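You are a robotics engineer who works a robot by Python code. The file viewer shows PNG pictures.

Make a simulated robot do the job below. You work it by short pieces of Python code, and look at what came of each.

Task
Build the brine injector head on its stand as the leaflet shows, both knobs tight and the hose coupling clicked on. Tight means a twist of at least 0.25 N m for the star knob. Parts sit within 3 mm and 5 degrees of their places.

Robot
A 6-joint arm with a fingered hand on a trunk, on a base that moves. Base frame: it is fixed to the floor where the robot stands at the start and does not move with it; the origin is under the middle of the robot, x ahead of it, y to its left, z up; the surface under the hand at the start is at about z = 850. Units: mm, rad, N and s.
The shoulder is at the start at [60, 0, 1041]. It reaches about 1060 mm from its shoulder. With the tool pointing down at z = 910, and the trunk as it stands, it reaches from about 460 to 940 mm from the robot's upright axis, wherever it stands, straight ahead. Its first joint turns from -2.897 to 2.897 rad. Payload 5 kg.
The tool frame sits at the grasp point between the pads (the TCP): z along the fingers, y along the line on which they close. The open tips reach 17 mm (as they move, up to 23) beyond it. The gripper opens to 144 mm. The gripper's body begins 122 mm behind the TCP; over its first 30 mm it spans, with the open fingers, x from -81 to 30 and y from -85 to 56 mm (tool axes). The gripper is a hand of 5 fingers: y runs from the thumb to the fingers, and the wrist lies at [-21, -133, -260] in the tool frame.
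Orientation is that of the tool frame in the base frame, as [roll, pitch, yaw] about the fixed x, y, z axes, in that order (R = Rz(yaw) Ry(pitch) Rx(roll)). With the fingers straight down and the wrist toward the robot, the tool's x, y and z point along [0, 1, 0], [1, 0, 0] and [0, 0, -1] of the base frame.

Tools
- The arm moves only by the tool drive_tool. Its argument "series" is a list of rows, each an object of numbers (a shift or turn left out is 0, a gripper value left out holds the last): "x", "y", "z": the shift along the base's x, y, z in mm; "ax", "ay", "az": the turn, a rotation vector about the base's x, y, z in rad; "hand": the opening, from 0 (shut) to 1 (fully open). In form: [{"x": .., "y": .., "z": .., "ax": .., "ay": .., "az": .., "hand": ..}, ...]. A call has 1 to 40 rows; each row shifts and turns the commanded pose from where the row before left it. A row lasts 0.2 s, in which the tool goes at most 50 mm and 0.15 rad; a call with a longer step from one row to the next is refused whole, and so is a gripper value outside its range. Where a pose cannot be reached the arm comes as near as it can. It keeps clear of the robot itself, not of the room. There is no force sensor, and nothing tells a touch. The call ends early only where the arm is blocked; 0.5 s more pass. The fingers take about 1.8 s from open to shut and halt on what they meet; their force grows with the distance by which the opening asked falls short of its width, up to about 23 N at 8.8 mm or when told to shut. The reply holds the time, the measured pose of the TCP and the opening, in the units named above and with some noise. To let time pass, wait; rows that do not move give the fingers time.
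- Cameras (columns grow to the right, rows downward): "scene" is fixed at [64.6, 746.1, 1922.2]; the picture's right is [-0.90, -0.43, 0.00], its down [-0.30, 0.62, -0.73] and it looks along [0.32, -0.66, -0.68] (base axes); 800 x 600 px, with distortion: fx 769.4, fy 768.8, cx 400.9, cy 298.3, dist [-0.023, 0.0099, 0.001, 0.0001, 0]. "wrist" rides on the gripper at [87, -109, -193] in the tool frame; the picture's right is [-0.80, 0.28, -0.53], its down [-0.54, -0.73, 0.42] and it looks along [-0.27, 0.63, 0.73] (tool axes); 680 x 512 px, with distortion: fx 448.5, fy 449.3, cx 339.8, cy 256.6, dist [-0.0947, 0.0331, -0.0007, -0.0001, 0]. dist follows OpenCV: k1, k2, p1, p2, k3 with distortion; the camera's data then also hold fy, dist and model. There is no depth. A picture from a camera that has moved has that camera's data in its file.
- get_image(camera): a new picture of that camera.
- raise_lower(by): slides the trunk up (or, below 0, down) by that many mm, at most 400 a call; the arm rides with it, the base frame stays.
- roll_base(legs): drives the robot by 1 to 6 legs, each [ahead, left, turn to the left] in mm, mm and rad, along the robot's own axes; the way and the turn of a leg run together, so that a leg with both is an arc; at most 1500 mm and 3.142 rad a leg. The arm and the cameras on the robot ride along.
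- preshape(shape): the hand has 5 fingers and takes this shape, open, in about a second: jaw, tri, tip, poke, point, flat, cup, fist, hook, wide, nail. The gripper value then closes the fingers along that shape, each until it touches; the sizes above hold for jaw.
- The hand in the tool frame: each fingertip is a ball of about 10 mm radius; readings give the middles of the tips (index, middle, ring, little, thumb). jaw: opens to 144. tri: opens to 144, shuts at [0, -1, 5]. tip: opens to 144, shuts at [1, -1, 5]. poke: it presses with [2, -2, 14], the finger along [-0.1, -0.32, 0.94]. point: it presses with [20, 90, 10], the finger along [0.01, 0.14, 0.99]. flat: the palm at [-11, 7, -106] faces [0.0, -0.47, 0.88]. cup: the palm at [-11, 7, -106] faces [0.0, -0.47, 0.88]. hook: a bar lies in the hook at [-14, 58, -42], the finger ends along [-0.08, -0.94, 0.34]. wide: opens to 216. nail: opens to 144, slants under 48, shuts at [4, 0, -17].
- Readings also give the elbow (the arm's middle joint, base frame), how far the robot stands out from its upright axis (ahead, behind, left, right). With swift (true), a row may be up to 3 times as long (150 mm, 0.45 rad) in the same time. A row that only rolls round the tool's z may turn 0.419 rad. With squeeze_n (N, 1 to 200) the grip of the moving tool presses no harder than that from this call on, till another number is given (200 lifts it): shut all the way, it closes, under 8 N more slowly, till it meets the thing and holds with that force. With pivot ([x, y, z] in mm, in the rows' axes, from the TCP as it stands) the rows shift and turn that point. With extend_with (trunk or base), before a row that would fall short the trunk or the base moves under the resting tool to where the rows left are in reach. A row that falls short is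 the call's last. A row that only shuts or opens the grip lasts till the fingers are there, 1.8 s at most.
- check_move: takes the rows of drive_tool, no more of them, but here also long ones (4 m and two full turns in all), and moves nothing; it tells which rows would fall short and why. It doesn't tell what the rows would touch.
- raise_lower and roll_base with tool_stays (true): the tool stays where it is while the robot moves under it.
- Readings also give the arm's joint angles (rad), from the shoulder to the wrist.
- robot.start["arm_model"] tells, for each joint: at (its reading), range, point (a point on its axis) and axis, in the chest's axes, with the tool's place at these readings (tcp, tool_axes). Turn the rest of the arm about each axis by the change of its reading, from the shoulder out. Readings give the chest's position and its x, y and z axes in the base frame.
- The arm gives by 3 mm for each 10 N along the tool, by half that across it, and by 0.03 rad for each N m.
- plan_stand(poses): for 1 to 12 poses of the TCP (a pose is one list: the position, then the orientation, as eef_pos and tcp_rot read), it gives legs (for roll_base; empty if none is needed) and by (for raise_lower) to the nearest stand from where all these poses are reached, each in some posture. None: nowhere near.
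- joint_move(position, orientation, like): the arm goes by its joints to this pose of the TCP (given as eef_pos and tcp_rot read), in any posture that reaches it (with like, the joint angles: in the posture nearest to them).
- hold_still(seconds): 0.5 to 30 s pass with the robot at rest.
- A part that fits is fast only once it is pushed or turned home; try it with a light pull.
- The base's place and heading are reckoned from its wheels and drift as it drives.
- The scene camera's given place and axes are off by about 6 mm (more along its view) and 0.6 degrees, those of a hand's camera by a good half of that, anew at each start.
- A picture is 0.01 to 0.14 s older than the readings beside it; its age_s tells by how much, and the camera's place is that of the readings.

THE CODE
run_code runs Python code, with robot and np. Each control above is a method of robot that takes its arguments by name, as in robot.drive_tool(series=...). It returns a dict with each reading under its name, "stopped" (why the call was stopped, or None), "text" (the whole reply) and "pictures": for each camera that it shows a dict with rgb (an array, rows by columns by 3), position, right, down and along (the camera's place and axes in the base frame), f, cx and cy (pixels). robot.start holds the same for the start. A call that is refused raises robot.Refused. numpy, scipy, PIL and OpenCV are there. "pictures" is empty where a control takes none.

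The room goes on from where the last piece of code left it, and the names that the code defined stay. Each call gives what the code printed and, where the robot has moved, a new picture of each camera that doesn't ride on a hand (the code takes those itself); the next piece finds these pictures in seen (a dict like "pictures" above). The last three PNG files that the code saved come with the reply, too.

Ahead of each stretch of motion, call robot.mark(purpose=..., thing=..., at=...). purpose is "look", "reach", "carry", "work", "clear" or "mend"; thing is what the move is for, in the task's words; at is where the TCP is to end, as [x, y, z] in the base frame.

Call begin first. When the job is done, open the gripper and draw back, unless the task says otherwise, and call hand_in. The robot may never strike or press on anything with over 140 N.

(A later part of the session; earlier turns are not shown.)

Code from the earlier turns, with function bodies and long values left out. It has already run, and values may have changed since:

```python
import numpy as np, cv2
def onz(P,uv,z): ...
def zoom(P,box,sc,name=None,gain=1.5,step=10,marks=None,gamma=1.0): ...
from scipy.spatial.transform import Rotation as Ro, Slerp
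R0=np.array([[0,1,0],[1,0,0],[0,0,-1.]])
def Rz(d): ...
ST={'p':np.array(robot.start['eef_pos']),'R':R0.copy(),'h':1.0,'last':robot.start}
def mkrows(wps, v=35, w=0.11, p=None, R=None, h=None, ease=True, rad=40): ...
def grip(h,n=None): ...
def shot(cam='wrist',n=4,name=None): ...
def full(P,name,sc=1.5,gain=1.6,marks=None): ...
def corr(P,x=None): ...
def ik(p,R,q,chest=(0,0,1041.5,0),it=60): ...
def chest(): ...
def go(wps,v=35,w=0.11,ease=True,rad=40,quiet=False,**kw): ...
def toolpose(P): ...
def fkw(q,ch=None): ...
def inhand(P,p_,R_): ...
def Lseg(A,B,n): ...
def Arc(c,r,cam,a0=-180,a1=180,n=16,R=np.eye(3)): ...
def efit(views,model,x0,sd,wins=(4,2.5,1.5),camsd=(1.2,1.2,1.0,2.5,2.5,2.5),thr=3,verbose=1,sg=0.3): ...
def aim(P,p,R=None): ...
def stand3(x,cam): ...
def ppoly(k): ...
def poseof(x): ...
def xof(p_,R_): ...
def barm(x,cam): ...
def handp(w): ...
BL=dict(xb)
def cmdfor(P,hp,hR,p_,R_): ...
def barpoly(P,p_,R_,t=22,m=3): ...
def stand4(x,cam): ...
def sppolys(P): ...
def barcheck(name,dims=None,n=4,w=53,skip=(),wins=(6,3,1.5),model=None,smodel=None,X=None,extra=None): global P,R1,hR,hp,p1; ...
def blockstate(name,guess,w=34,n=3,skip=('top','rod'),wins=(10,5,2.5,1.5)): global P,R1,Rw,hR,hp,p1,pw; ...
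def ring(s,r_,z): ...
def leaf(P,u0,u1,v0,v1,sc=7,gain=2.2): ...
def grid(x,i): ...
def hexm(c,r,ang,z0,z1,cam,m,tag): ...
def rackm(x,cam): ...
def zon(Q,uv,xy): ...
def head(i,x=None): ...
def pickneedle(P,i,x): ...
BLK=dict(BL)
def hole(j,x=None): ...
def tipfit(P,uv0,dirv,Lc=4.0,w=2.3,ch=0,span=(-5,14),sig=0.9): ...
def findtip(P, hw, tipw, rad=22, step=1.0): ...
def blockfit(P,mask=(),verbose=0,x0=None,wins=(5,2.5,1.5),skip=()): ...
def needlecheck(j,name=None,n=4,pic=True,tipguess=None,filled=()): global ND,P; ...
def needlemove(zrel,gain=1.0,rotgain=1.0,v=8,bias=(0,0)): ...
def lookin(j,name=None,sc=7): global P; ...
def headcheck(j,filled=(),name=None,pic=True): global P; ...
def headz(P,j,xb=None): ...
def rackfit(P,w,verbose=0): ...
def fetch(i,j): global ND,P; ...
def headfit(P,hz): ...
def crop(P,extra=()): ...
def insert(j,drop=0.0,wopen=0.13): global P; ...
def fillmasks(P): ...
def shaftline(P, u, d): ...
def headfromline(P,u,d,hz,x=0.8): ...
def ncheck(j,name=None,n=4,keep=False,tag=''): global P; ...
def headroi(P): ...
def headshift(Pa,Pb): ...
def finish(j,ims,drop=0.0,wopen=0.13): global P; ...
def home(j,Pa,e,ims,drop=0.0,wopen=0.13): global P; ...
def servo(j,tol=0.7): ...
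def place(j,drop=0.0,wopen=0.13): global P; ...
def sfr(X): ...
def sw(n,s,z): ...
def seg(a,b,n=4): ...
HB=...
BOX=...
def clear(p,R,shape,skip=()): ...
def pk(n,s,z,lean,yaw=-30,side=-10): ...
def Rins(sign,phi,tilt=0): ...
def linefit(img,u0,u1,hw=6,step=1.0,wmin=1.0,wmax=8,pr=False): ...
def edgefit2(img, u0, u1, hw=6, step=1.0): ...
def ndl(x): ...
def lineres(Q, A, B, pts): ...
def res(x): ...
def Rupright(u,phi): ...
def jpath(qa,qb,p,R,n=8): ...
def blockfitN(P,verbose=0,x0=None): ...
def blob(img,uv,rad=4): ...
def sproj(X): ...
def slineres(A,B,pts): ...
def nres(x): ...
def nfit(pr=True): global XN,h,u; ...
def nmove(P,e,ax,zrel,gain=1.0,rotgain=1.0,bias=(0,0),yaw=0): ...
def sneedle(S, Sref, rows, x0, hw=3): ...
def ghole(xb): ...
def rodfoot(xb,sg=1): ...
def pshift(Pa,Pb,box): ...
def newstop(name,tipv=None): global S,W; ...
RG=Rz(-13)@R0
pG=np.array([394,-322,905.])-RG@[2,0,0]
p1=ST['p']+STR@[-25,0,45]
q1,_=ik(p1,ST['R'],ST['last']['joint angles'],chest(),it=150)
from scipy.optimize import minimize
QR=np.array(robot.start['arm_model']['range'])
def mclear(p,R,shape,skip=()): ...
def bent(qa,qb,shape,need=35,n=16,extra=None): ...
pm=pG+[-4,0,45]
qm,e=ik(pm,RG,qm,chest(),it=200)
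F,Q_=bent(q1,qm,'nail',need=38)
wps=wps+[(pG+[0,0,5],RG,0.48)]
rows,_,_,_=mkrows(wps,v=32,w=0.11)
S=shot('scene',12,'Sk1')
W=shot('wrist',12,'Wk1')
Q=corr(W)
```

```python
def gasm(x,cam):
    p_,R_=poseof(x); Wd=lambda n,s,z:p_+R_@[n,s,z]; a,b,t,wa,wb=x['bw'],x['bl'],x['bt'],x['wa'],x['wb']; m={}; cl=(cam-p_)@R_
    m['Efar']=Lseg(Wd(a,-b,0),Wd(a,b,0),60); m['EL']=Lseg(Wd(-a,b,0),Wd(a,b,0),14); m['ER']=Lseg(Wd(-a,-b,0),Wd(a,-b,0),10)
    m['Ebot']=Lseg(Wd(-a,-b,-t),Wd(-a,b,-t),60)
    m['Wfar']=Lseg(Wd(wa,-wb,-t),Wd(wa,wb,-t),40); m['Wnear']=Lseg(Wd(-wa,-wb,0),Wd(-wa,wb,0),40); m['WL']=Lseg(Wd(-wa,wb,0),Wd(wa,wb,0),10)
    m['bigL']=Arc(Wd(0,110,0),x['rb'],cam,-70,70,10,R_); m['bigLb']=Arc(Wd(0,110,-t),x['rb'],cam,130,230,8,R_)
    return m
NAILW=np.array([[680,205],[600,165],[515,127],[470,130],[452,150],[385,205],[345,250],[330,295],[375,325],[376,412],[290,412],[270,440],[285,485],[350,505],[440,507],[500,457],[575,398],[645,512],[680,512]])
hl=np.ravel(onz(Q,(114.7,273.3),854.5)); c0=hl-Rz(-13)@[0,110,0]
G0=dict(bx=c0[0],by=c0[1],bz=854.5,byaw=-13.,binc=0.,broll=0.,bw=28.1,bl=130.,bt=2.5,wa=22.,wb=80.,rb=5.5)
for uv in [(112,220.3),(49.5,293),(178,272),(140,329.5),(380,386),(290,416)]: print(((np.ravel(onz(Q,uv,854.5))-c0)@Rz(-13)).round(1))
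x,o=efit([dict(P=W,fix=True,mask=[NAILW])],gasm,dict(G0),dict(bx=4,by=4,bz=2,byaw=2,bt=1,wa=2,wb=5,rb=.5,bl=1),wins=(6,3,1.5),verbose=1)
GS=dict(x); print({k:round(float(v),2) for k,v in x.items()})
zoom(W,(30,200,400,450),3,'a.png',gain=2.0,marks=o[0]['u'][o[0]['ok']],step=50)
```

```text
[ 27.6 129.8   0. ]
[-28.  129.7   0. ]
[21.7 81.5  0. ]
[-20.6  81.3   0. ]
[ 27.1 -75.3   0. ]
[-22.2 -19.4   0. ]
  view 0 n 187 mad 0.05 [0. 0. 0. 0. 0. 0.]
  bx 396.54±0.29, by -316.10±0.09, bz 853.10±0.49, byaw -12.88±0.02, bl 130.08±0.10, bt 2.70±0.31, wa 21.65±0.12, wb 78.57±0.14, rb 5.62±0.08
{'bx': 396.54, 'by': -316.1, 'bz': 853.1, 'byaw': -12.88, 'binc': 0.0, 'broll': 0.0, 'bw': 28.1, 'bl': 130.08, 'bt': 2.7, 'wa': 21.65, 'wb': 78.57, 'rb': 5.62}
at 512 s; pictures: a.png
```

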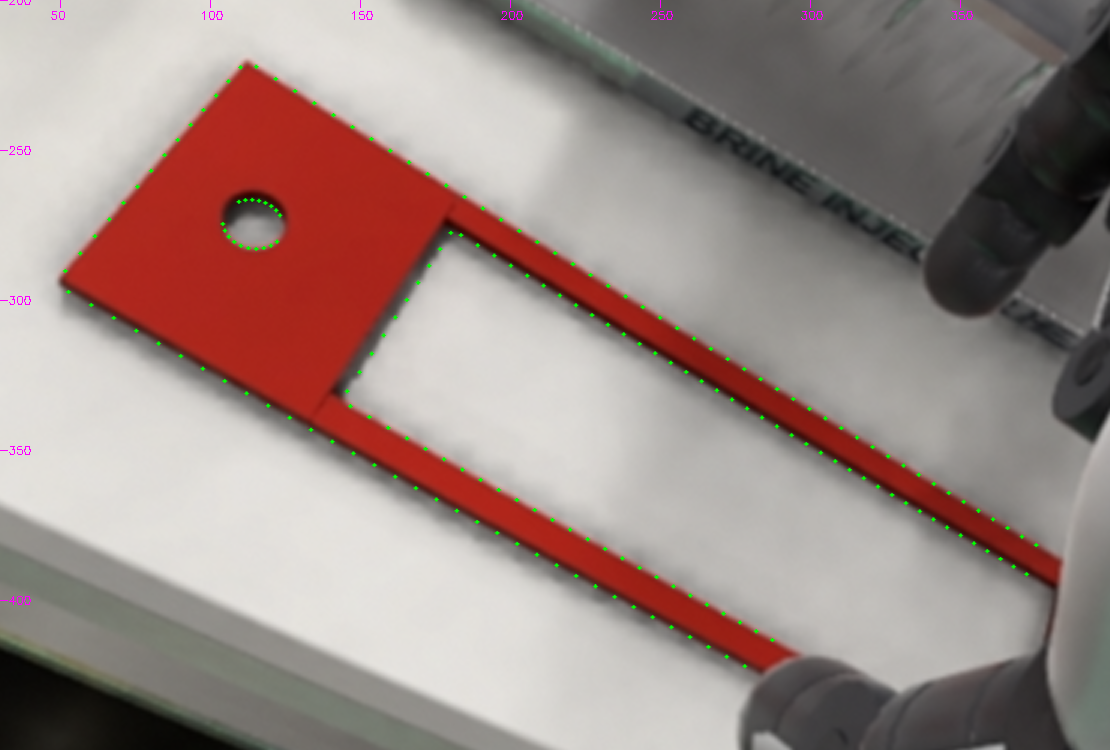

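```python
GS['wb']=81.4; GS['bt']=2.9
pg,Rg=poseof(GS); RG=Rz(GS['byaw'])@R0
p=np.r_[pg[:2],880]-RG@[3,0,0]
robot.mark(purpose='reach',thing='red gasket',at=[float(v) for v in p-[0,0,32]])
cp,cR=aim(W,p,RG)
r=go([(cp,cR,0.36)],v=10,w=0.03)
W=shot('wrist',6,'Wk2'); S=shot('scene',12,'Sk2')
print(robot.check_move(series=[dict(x=0.)])['text'])
zoom(W,(270,250,430,450),5,'a.png',gain=2.4); zoom(S,(455,255,535,335),11,'b.png',gain=1.8)
```

```text
t 514.5 pos [ 397.9 -321.2  877.1] err [ 0.05 -1.14  0.37] rot err mrad [-2.4  2.4 -0.6] w 51.7 stop None
  tips [[0.3, 36.6, -12.9], [-12.8, -5.6, -67.2], [-34.6, -9.7, -79.1], [-51.4, -11.8, -87.9], [1.3, -37.2, -14.0]] q [0.295, -0.012, 0.0, 2.192, 0.014, 0.374, -0.246]
every row is in reach
fingertips at the last pose, as now bent (base frame): [[432.0, -328.0, 891.0], [389.0, -332.0, 945.0], [379.0, -353.0, 957.0], [373.0, -368.0, 966.0], [361.0, -311.0, 892.0]]
at 515 s; pictures: scene, a.png, b.png
```

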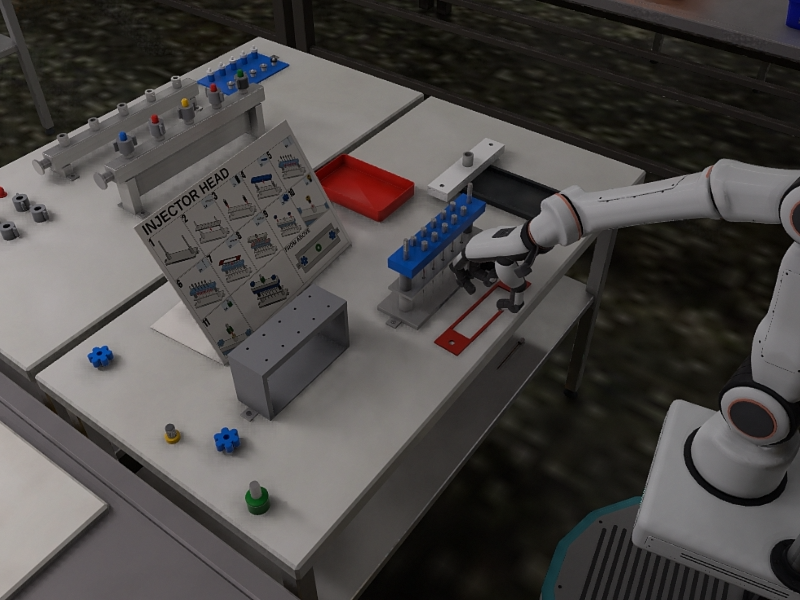

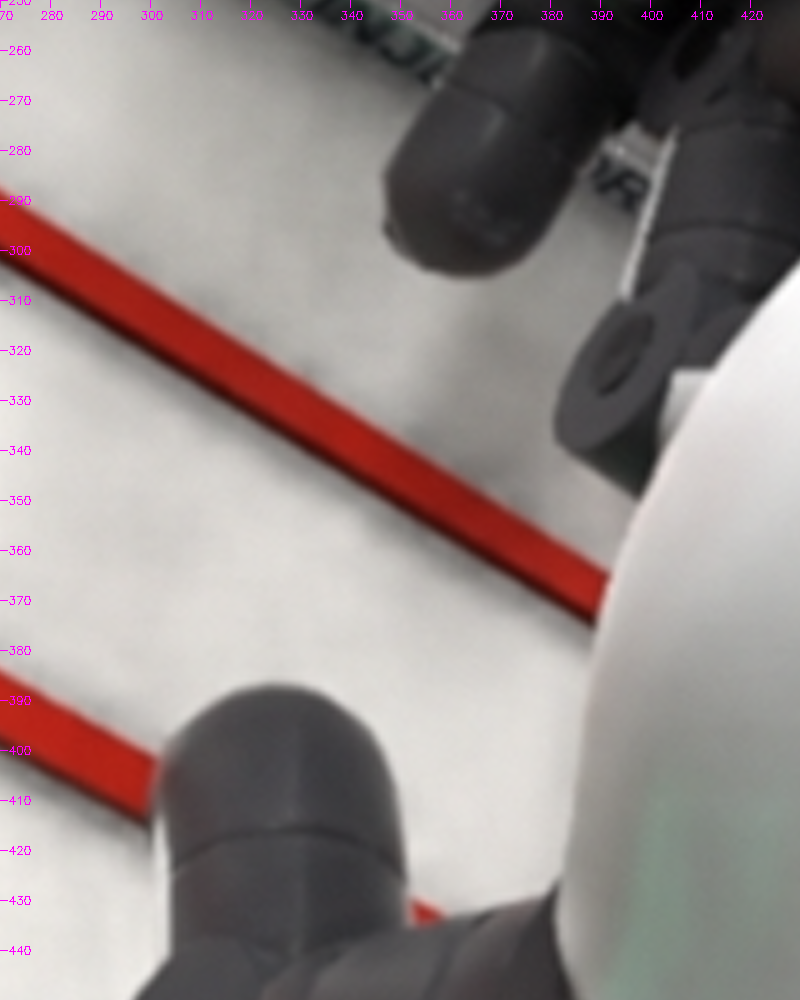

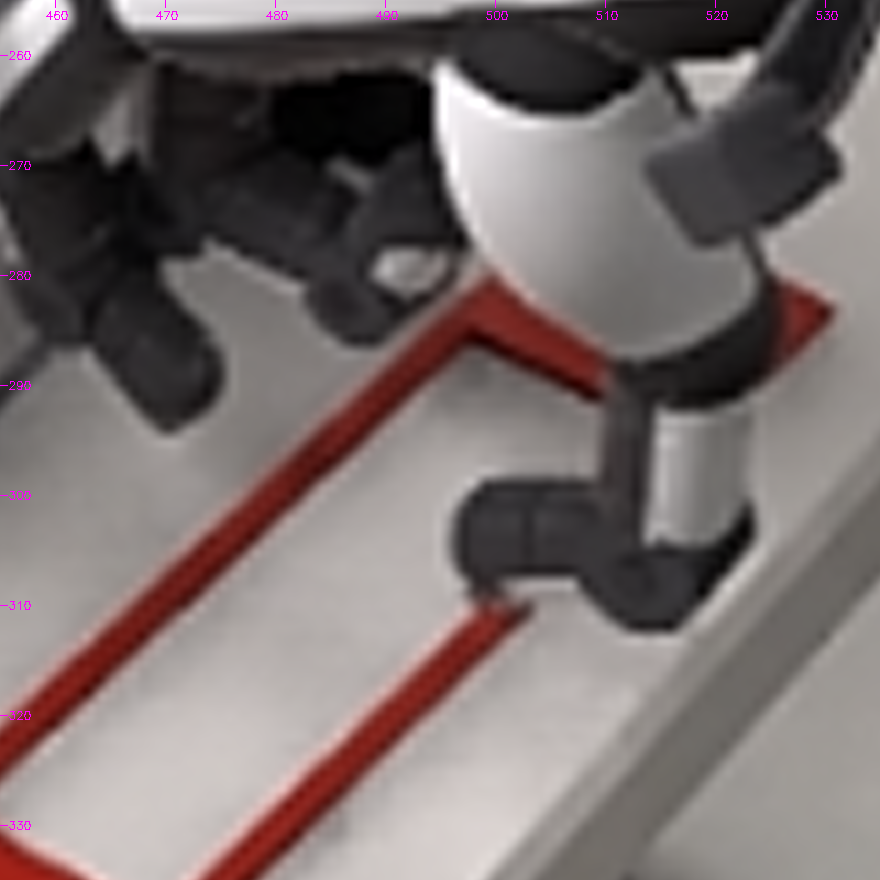

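```python
NAILG=np.array([[680,205],[600,165],[515,127],[470,130],[452,150],[385,205],[350,255],[342,295],[375,330],[380,384],[300,382],[285,440],[275,470],[285,512],[440,512],[500,457],[575,398],[645,512],[680,512]])
def gasm(x,cam):
    p_,R_=poseof(x); Wd=lambda n,s,z:p_+R_@[n,s,z]; a,b,t,wa,wb=x['bw'],x['bl'],x['bt'],x['wa'],x['wb']; m={}; cl=(cam-p_)@R_
    m['Efar']=Lseg(Wd(a,-b,0),Wd(a,b,0),60); m['EL']=Lseg(Wd(-a,b,0),Wd(a,b,0),14); m['ER']=Lseg(Wd(-a,-b,0),Wd(a,-b,0),10)
    m['Ebot']=Lseg(Wd(-a,-b,-t),Wd(-a,b,-t),60)
    m['Wfar']=Lseg(Wd(wa,-wb,-t),Wd(wa,wb,-t),40); m['Wnear']=Lseg(Wd(-wa,-wb,0),Wd(-wa,wb,0),40); m['WL']=Lseg(Wd(-wa,wb,0),Wd(wa,wb,0),10)
    m['bigL']=Arc(Wd(0,110,0),x['rb'],cam,-70,70,10,R_); m['bigLb']=Arc(Wd(0,110,-t),x['rb'],cam,130,230,8,R_)
    return m
def redP(P):
    f=P['fl']; g=(f[...,0]-0.5*(f[...,1]+f[...,2]))/(f.sum(2)/3+8); Pn=dict(P); Pn['fl']=np.repeat((np.clip(g,-.1,1.2)*100+20)[...,None],3,2).astype(np.float32); Pn['rgb']=Pn['fl'].astype(np.uint8)
    for k in list(Pn):
        if k.startswith('_') or k in('g','gs','sm'): Pn.pop(k)
    return Pn
print([k for k in W])
x,o=efit([dict(P=W,fix=True,mask=[NAILG],skip=('WL',))],gasm,dict(GS),dict(bx=4,by=4,bz=2,byaw=2),wins=(6,3,1.5),verbose=1)
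x2,o=efit([dict(P=redP(W),fix=True,mask=[NAILG])],gasm,dict(x),dict(bx=4,by=4,bz=2,byaw=2,bt=1,wa=1,wb=2,rb=.5,bl=1),wins=(4,2,1.5),verbose=1)
pt,Rt=toolpose(W); print('gasket top centre in tool',((poseof(x)[0]-pt)@Rt).round(1),((poseof(x2)[0]-pt)@Rt).round(1),pt)
zoom(W,(30,170,400,450),3,'a.png',gain=2.0,marks=o[0]['u'][o[0]['ok']],step=50)
```

```text
['position', 'right', 'down', 'along', 'f', 'cx', 'cy', 'fy', 'dist', 'model', 'age_s', 'rgb', 'fl', 'sd', 'r', 'cmd']
  view 0 n 155 mad 0.09 [0. 0. 0. 0. 0. 0.]
  bx 397.41±0.08, by -315.23±0.04, bz 852.33±0.14, byaw -12.93±0.02
  view 0 n 166 mad 0.1 [0. 0. 0. 0. 0. 0.]
  bx 398.25±0.26, by -315.26±0.07, bz 850.52±0.39, byaw -12.93±0.02, bl 130.09±0.08, bt 1.82±0.26, wa 21.96±0.12, wb 80.75±0.11, rb 5.78±0.08
gasket top centre in tool [ 4.8 -0.4 24.3] [ 5.   0.4 26.1] [ 396.89 -319.97  876.64]
at 515 s; pictures: a.png
```

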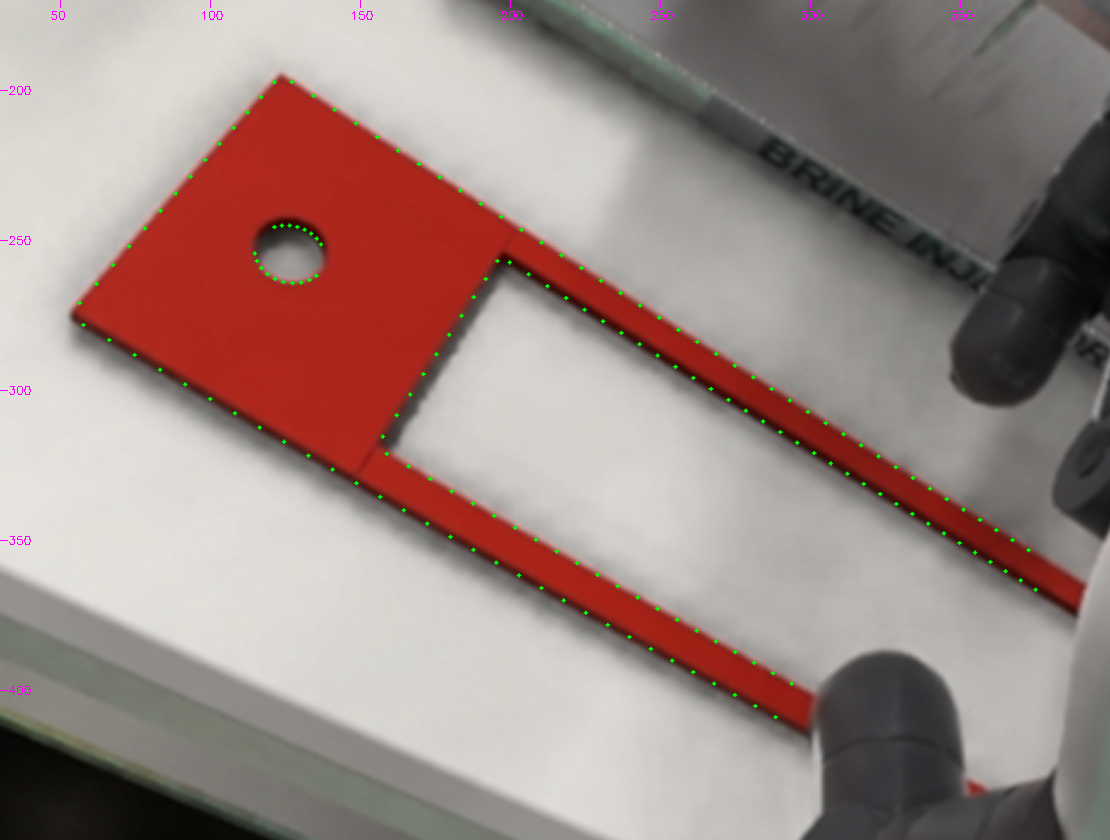

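```python
pg,Rg=poseof(x); pg=pg+[0.3,0,0]; RG=Rz(x['byaw'])@R0
p=np.r_[pg[:2],846.8]-RG@[1.7,-0.3,0]
cp,cR=aim(W,p,RG)
r=go([(cp+[0,0,8],cR),(cp,cR)],v=7,w=0.03,rad=4)
W=shot('wrist',4,'Wk3'); S=shot('scene',8,'Sk3'); pt,Rt=toolpose(W)
x,o=efit([dict(P=W,fix=True,mask=[NAILG],skip=('WL',))],gasm,dict(x),dict(bx=4,by=4,bz=2,byaw=2),wins=(6,3,1.5),verbose=1); print(((poseof(x)[0]-pt)@Rt).round(1),pt)
zoom(W,(270,250,430,450),5,'a.png',gain=2.4); zoom(S,(450,265,530,345),11,'b.png',gain=1.8)
```

```text
t 516.0 pos [ 397.  -317.   849.8] err [-1.58  0.05  2.91] rot err mrad [-0.3  0.5 -0. ] w 51.7 stop None
  tips [[0.3, 36.6, -12.9], [-12.8, -5.6, -67.2], [-34.6, -9.7, -79.1], [-51.4, -11.8, -87.9], [1.3, -37.2, -14.0]] q [0.29, 0.031, 0.0, 2.227, 0.079, 0.278, -0.257]
  view 0 n 140 mad 0.08 [0. 0. 0. 0. 0. 0.]
  bx 396.82±0.07, by -315.77±0.03, bz 853.36±0.11, byaw -12.95±0.02
[ 1.  -0.2 -4.6] [ 396.75 -316.83  848.81]
at 516 s; pictures: scene, a.png, b.png
```

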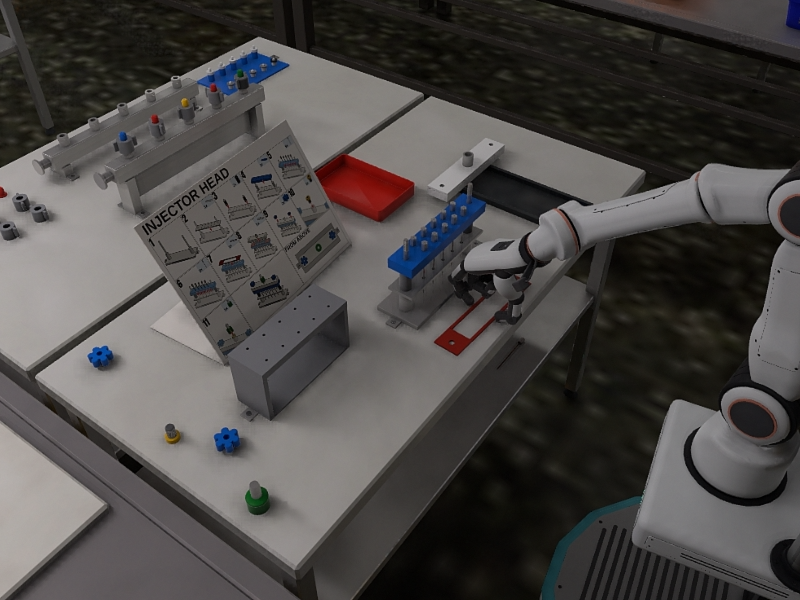

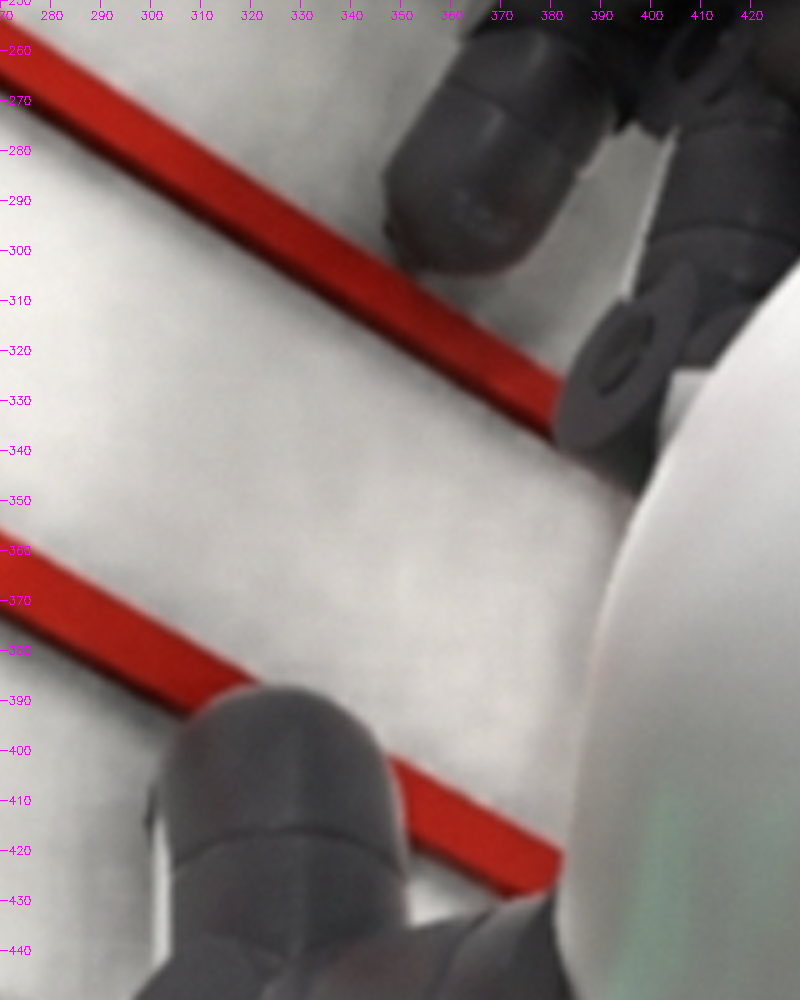

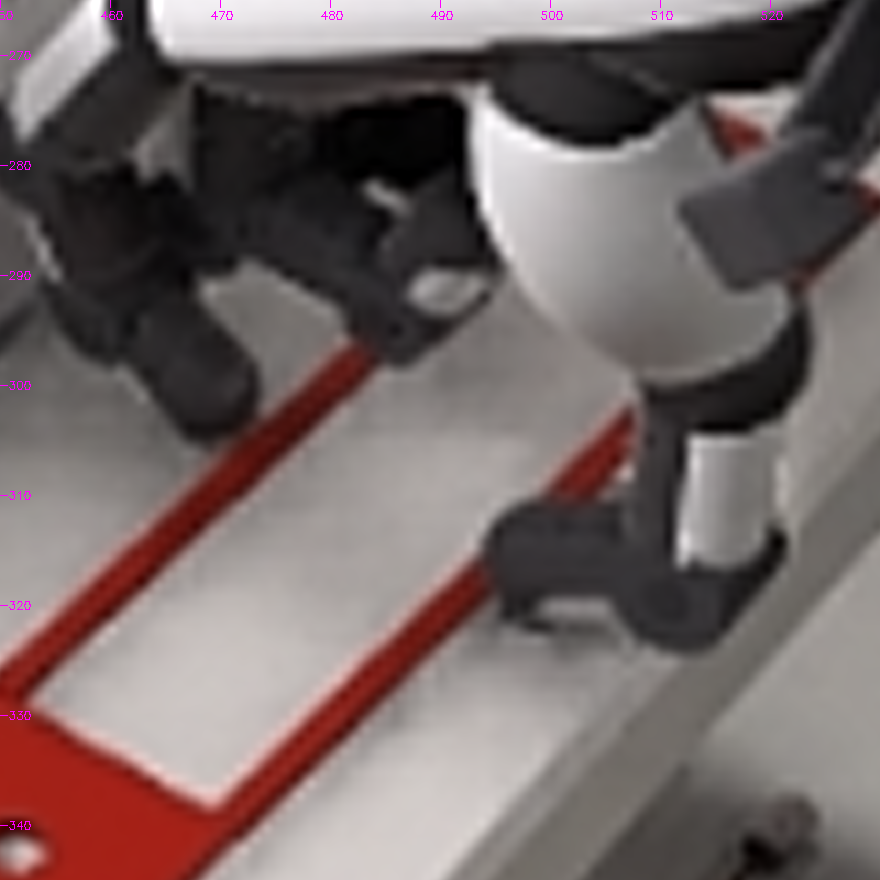

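```python
r=grip(0,5)
W=shot('wrist',4,'Wk4'); S=shot('scene',8,'Sk4'); pt,Rt=toolpose(W)
NAILG=np.array([[680,205],[600,165],[515,127],[470,130],[452,150],[385,205],[345,255],[335,300],[375,335],[380,372],[300,368],[285,440],[275,470],[285,512],[440,512],[500,457],[575,398],[645,512],[680,512]])
x,o=efit([dict(P=W,fix=True,mask=[NAILG],skip=('WL',))],gasm,dict(x),dict(bx=4,by=4,bz=2,byaw=2,binc=1,broll=2),wins=(6,3,1.5),verbose=1); print(((poseof(x)[0]-pt)@Rt).round(1),pt)
zoom(W,(270,250,430,450),5,'a.png',gain=2.4); zoom(S,(450,265,530,345),11,'b.png',gain=1.8)
```

```text
t 517.1 pos [ 396.8 -316.9  849.9] err [-1.78  0.15  3.01] rot err mrad [-0.3  0.5 -0. ] w 49.8 stop None
  tips [[1.6, 33.4, -13.8], [-12.3, -5.0, -74.8], [-35.2, -9.7, -84.9], [-50.7, -10.7, -94.4], [0.6, -34.5, -15.6]] q [0.29, 0.03, 0.0, 2.227, 0.077, 0.278, -0.255]
  view 0 n 136 mad 0.09 [0. 0. 0. 0. 0. 0.]
  bx 396.67±0.09, by -315.79±0.06, bz 853.99±0.14, byaw -12.64±0.06, binc -0.25±0.10, broll -0.27±0.15
[ 0.9 -0.1 -5. ] [ 396.57 -316.68  848.95]
at 517 s; pictures: scene, a.png, b.png
```

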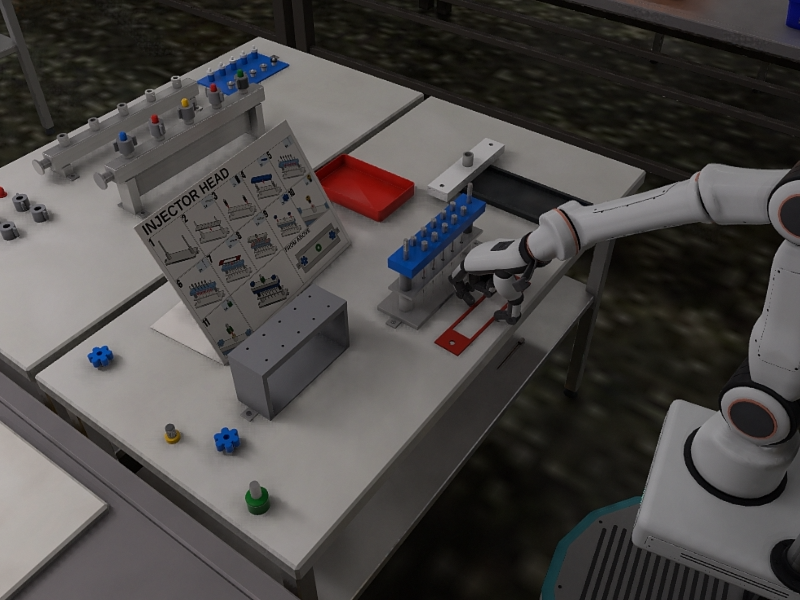

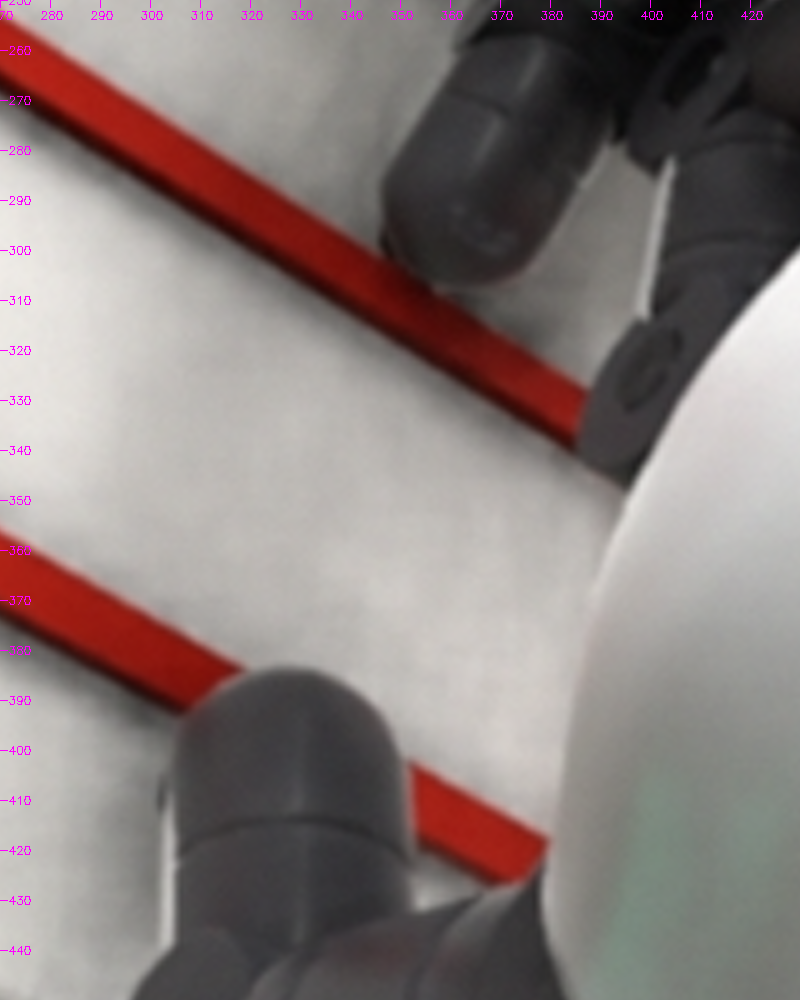

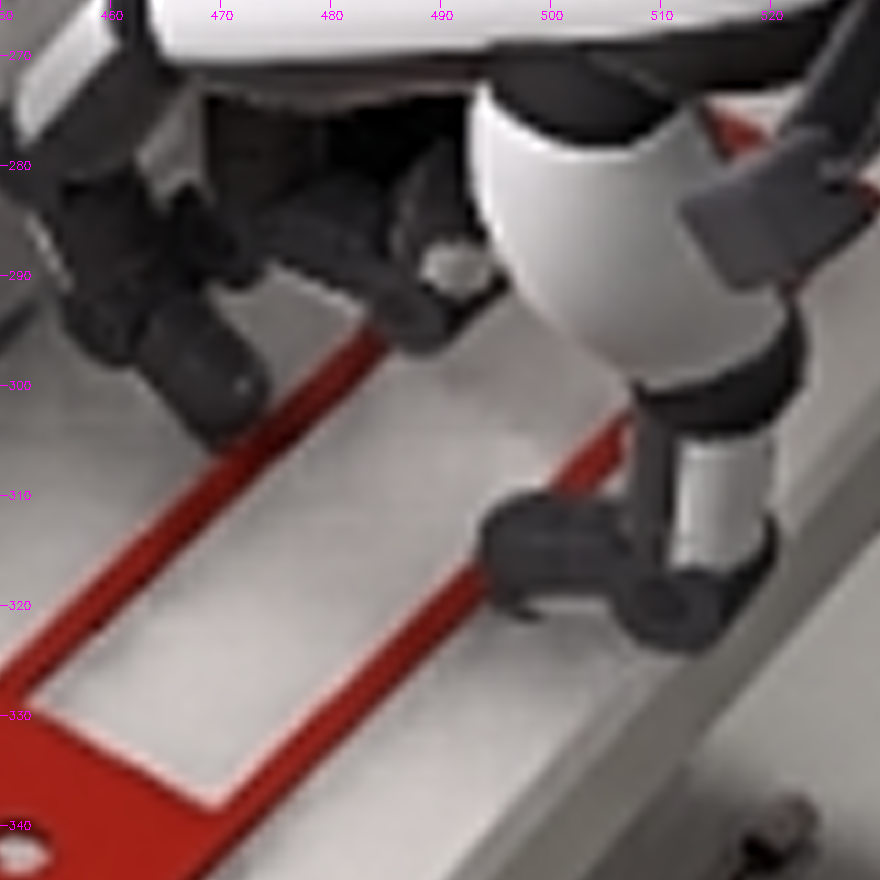

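```python
robot.mark(purpose='carry',thing='red gasket',at=[518.3,-359.6,987.])
hp,hR=inhand(W,*poseof(x))
r=go([(ST['p']+[0,0,18],None)],v=6,ease=False)
W=shot('wrist',4,'Wk5'); S=shot('scene',8,'Sk5'); pt,Rt=toolpose(W)
zoom(S,(420,255,550,365),7,'b.png',gain=1.8); full(W,'a.png',1.5,1.7)
x0=dict(GS); x0.update(xof(pt+Rt@hp,Rt@hR))
x,o=efit([dict(P=W,fix=True,mask=[NAILG],skip=('WL',))],gasm,x0,dict(bx=4,by=4,bz=3,byaw=2,binc=3,broll=3),wins=(8,4,1.5),verbose=1); print(((poseof(x)[0]-pt)@Rt).round(1),pt)
```

```text
t 518.2 pos [ 396.6 -317.8  867.4] err [-1.98 -0.75  2.51] rot err mrad [-0.7 -1.4 -0. ] w 40.5 stop None
  tips [[2.2, 30.2, -15.8], [-11.4, -3.6, -80.5], [-35.6, -6.5, -90.6], [-51.6, -9.2, -98.3], [2.0, -31.7, -16.3]] q [0.291, -0.003, 0.0, 2.211, 0.044, 0.333, -0.251]
  view 0 n 48 mad 0.02 [0. 0. 0. 0. 0. 0.]
  bx 393.37±0.48, by -311.29±0.25, bz 873.03±0.88, byaw -14.33±0.29, binc -0.60±0.48, broll 7.77±0.51
[ 5.4 -3.3 -5.3] [ 395.41 -317.31  867.72]
at 519 s; pictures: scene, b.png, a.png
```

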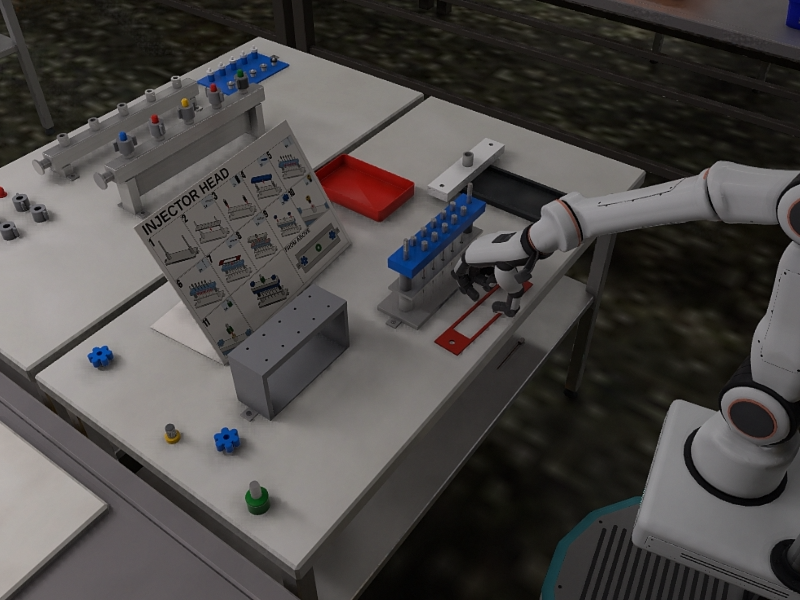

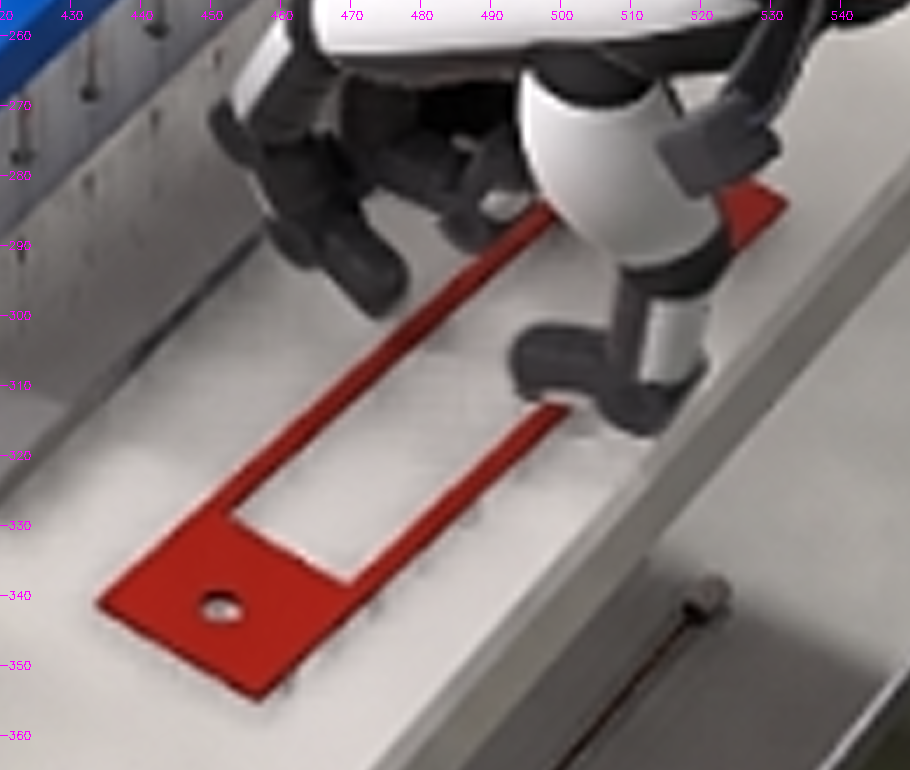

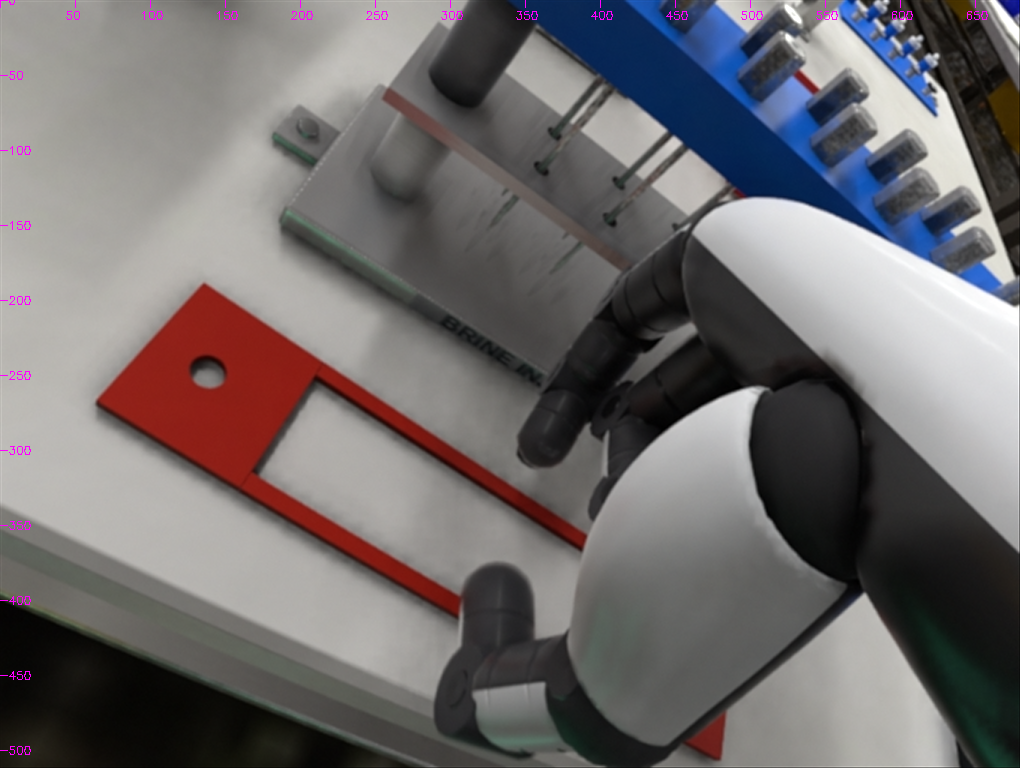

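```python
robot.mark(purpose='mend',thing='red gasket',at=[397.,-317.,846.])
r=grip(0.355,200)
W=shot('wrist',4,'Wk6'); pt,Rt=toolpose(W)
x,o=efit([dict(P=W,fix=True,mask=[NAILG],skip=('WL',))],gasm,dict(GS,bx=396.8,by=-315.8,bz=853),dict(bx=4,by=4,bz=2,byaw=2),wins=(6,3,1.5),verbose=1); print(((poseof(x)[0]-pt)@Rt).round(1),pt)
pg,Rg=poseof(x); RG=Rz(x['byaw'])@R0
p=np.r_[pg[:2],pg[2]-8.6]-RG@[1.7,-0.3,0]
cp,cR=aim(W,p,RG); print(cp-ST['p'])
r=go([(cp+[0,0,8],cR),(cp,cR)],v=7,w=0.03,rad=4)
W=shot('wrist',4,'Wk7'); S=shot('scene',8,'Sk7'); pt,Rt=toolpose(W)
x,o=efit([dict(P=W,fix=True,mask=[NAILG],skip=('WL',))],gasm,dict(x),dict(bx=4,by=4,bz=2,byaw=2),wins=(6,3,1.5),verbose=1); print(((poseof(x)[0]-pt)@Rt).round(1),pt)
zoom(W,(270,250,430,450),5,'a.png',gain=2.4); zoom(S,(450,265,530,345),11,'b.png',gain=1.8)
```

```text
t 519.4 pos [ 396.6 -317.8  867.2] err [-1.98 -0.75  2.31] rot err mrad [-0.3  0.5 -0. ] w 51.0 stop None
  tips [[0.5, 36.2, -12.7], [-11.6, -4.9, -67.1], [-36.3, -10.2, -78.9], [-50.8, -11.3, -88.4], [0.9, -36.7, -14.9]] q [0.291, -0.002, 0.0, 2.211, 0.044, 0.333, -0.251]
  view 0 n 151 mad 0.01 [0. 0. 0. 0. 0. 0.]
  bx 394.60±0.08, by -316.11±0.03, bz 853.10±0.13, byaw -13.98±0.02
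[ 1.  -1.  14.4] [ 395.39 -317.33  867.48]
[ -0.91  -0.5  -22.98]
t 520.9 pos [ 396.8 -319.2  847.2] err [-0.87 -1.65  5.29] rot err mrad [-0.  -2.8 -0.8] w 50.5 stop None
  tips [[1.8, 34.6, -14.0], [-11.6, -4.9, -67.1], [-36.3, -10.2, -78.9], [-50.8, -11.3, -88.4], [0.9, -36.7, -14.9]] q [0.284, 0.033, 0.0, 2.232, 0.031, 0.262, -0.185]
  view 0 n 138 mad 0.1 [0. 0. 0. 0. 0. 0.]
  bx 395.39±0.07, by -315.99±0.03, bz 852.16±0.11, byaw -13.89±0.02
[ 0.9 -1.7 -6. ] [ 396.82 -317.25  846.17]
at 521 s; pictures: scene, a.png, b.png
```

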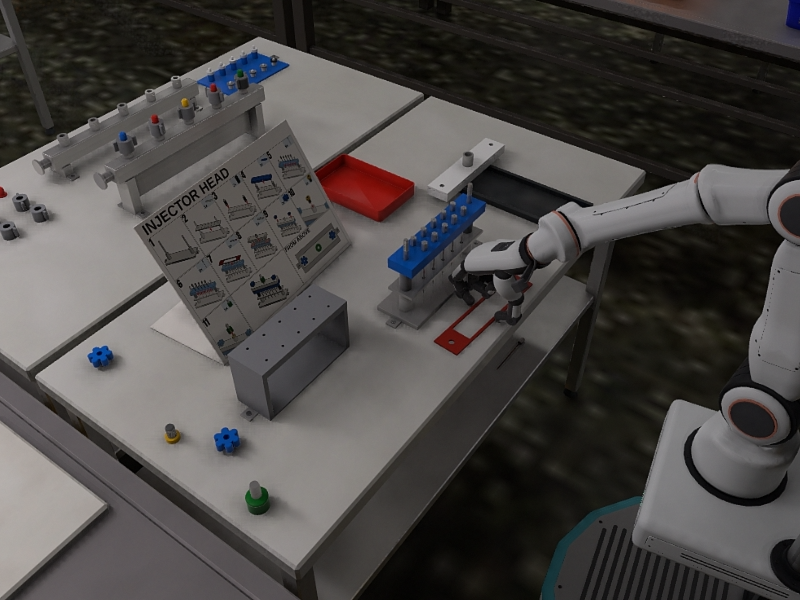

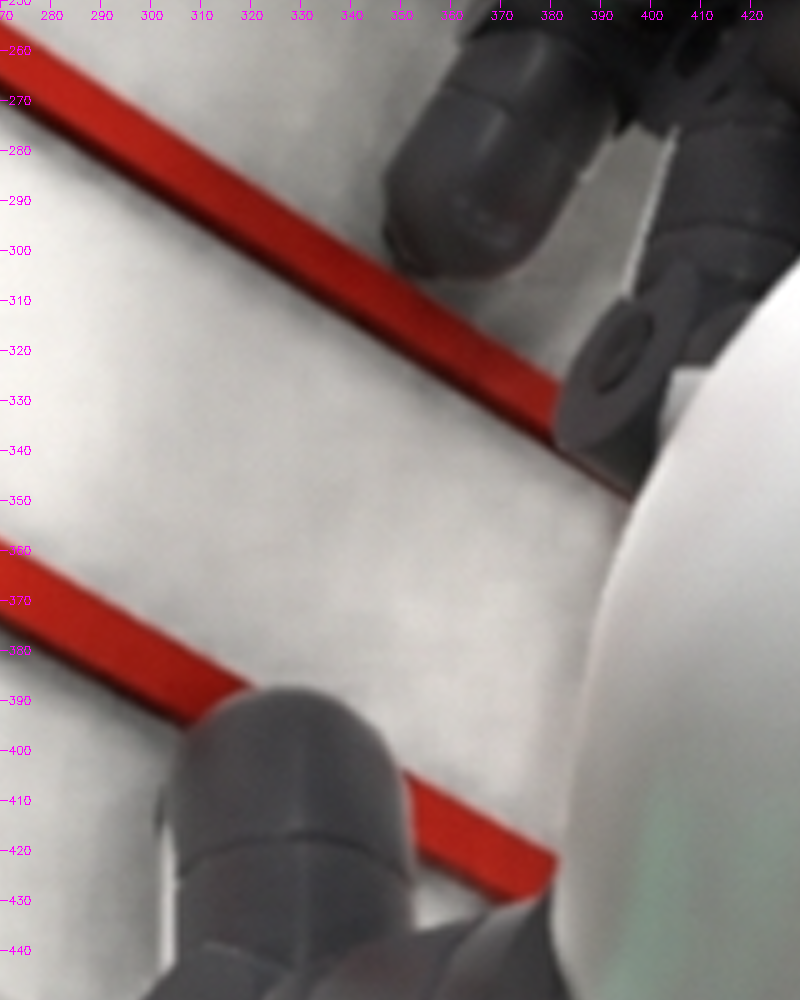

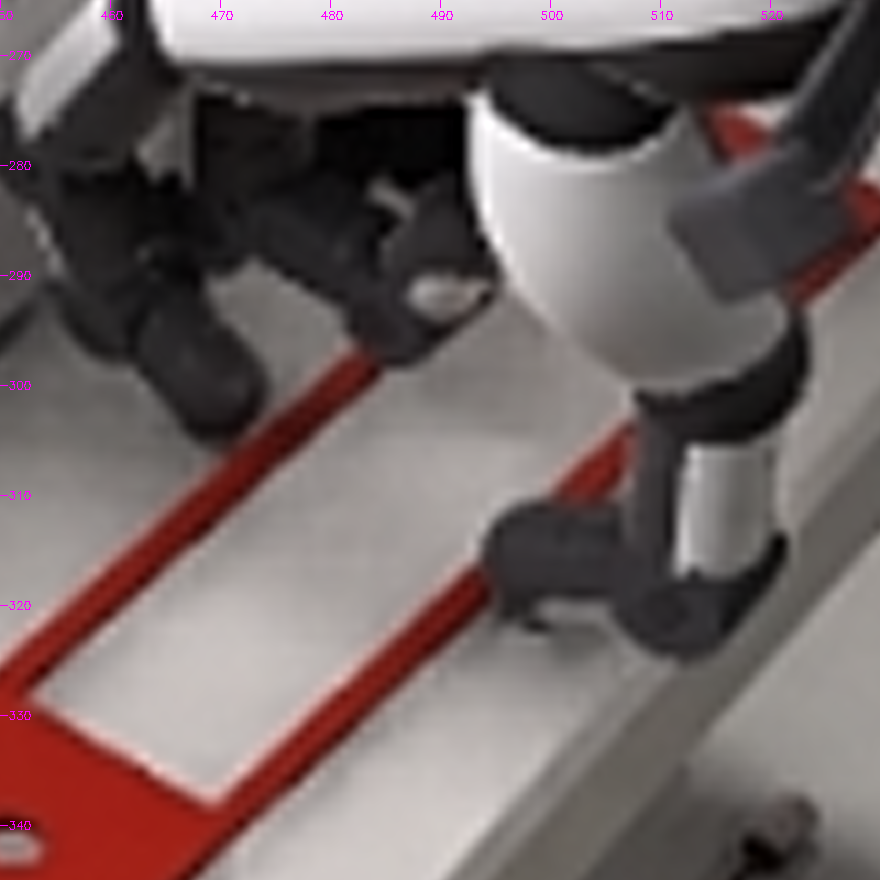

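```python
r=grip(0,5)
W=shot('wrist',4,'Wk8'); S=shot('scene',8,'Sk8'); pt,Rt=toolpose(W)
x,o=efit([dict(P=W,fix=True,mask=[NAILG],skip=('WL',))],gasm,dict(x),dict(bx=4,by=4,bz=2,byaw=2,binc=1,broll=2),wins=(6,3,1.5),verbose=1); print(((poseof(x)[0]-pt)@Rt).round(1),pt)
print(robot.check_move(series=[dict(x=0.)])['text'])
zoom(W,(270,250,430,450),5,'a.png',gain=2.4); zoom(S,(450,265,530,345),11,'b.png',gain=1.8)
```

```text
t 521.6 pos [ 397.5 -317.5  845.6] err [-0.17  0.05  3.69] rot err mrad [2.5 2.9 0.2] w 47.1 stop None
  tips [[2.5, 33.6, -16.2], [-11.6, -4.9, -67.1], [-36.3, -10.2, -78.9], [-50.8, -11.3, -88.4], [1.0, -36.8, -16.5]] q [0.284, 0.037, 0.0, 2.229, 0.024, 0.271, -0.183]
  view 0 n 135 mad 0.08 [0. 0. 0. 0. 0. 0.]
  bx 394.79±0.09, by -316.58±0.06, bz 853.91±0.14, byaw -14.08±0.06, binc -0.17±0.10, broll 0.24±0.14
[ 0.9 -1.3 -7.5] [ 395.86 -317.77  846.37]
every row is in reach
fingertips at the last pose, as now bent (base frame): [[429.0, -324.0, 860.0], [388.0, -329.0, 910.0], [377.0, -351.0, 922.0], [372.0, -365.0, 931.0], [360.0, -308.0, 859.0]]
at 522 s; pictures: scene, a.png, b.png
```

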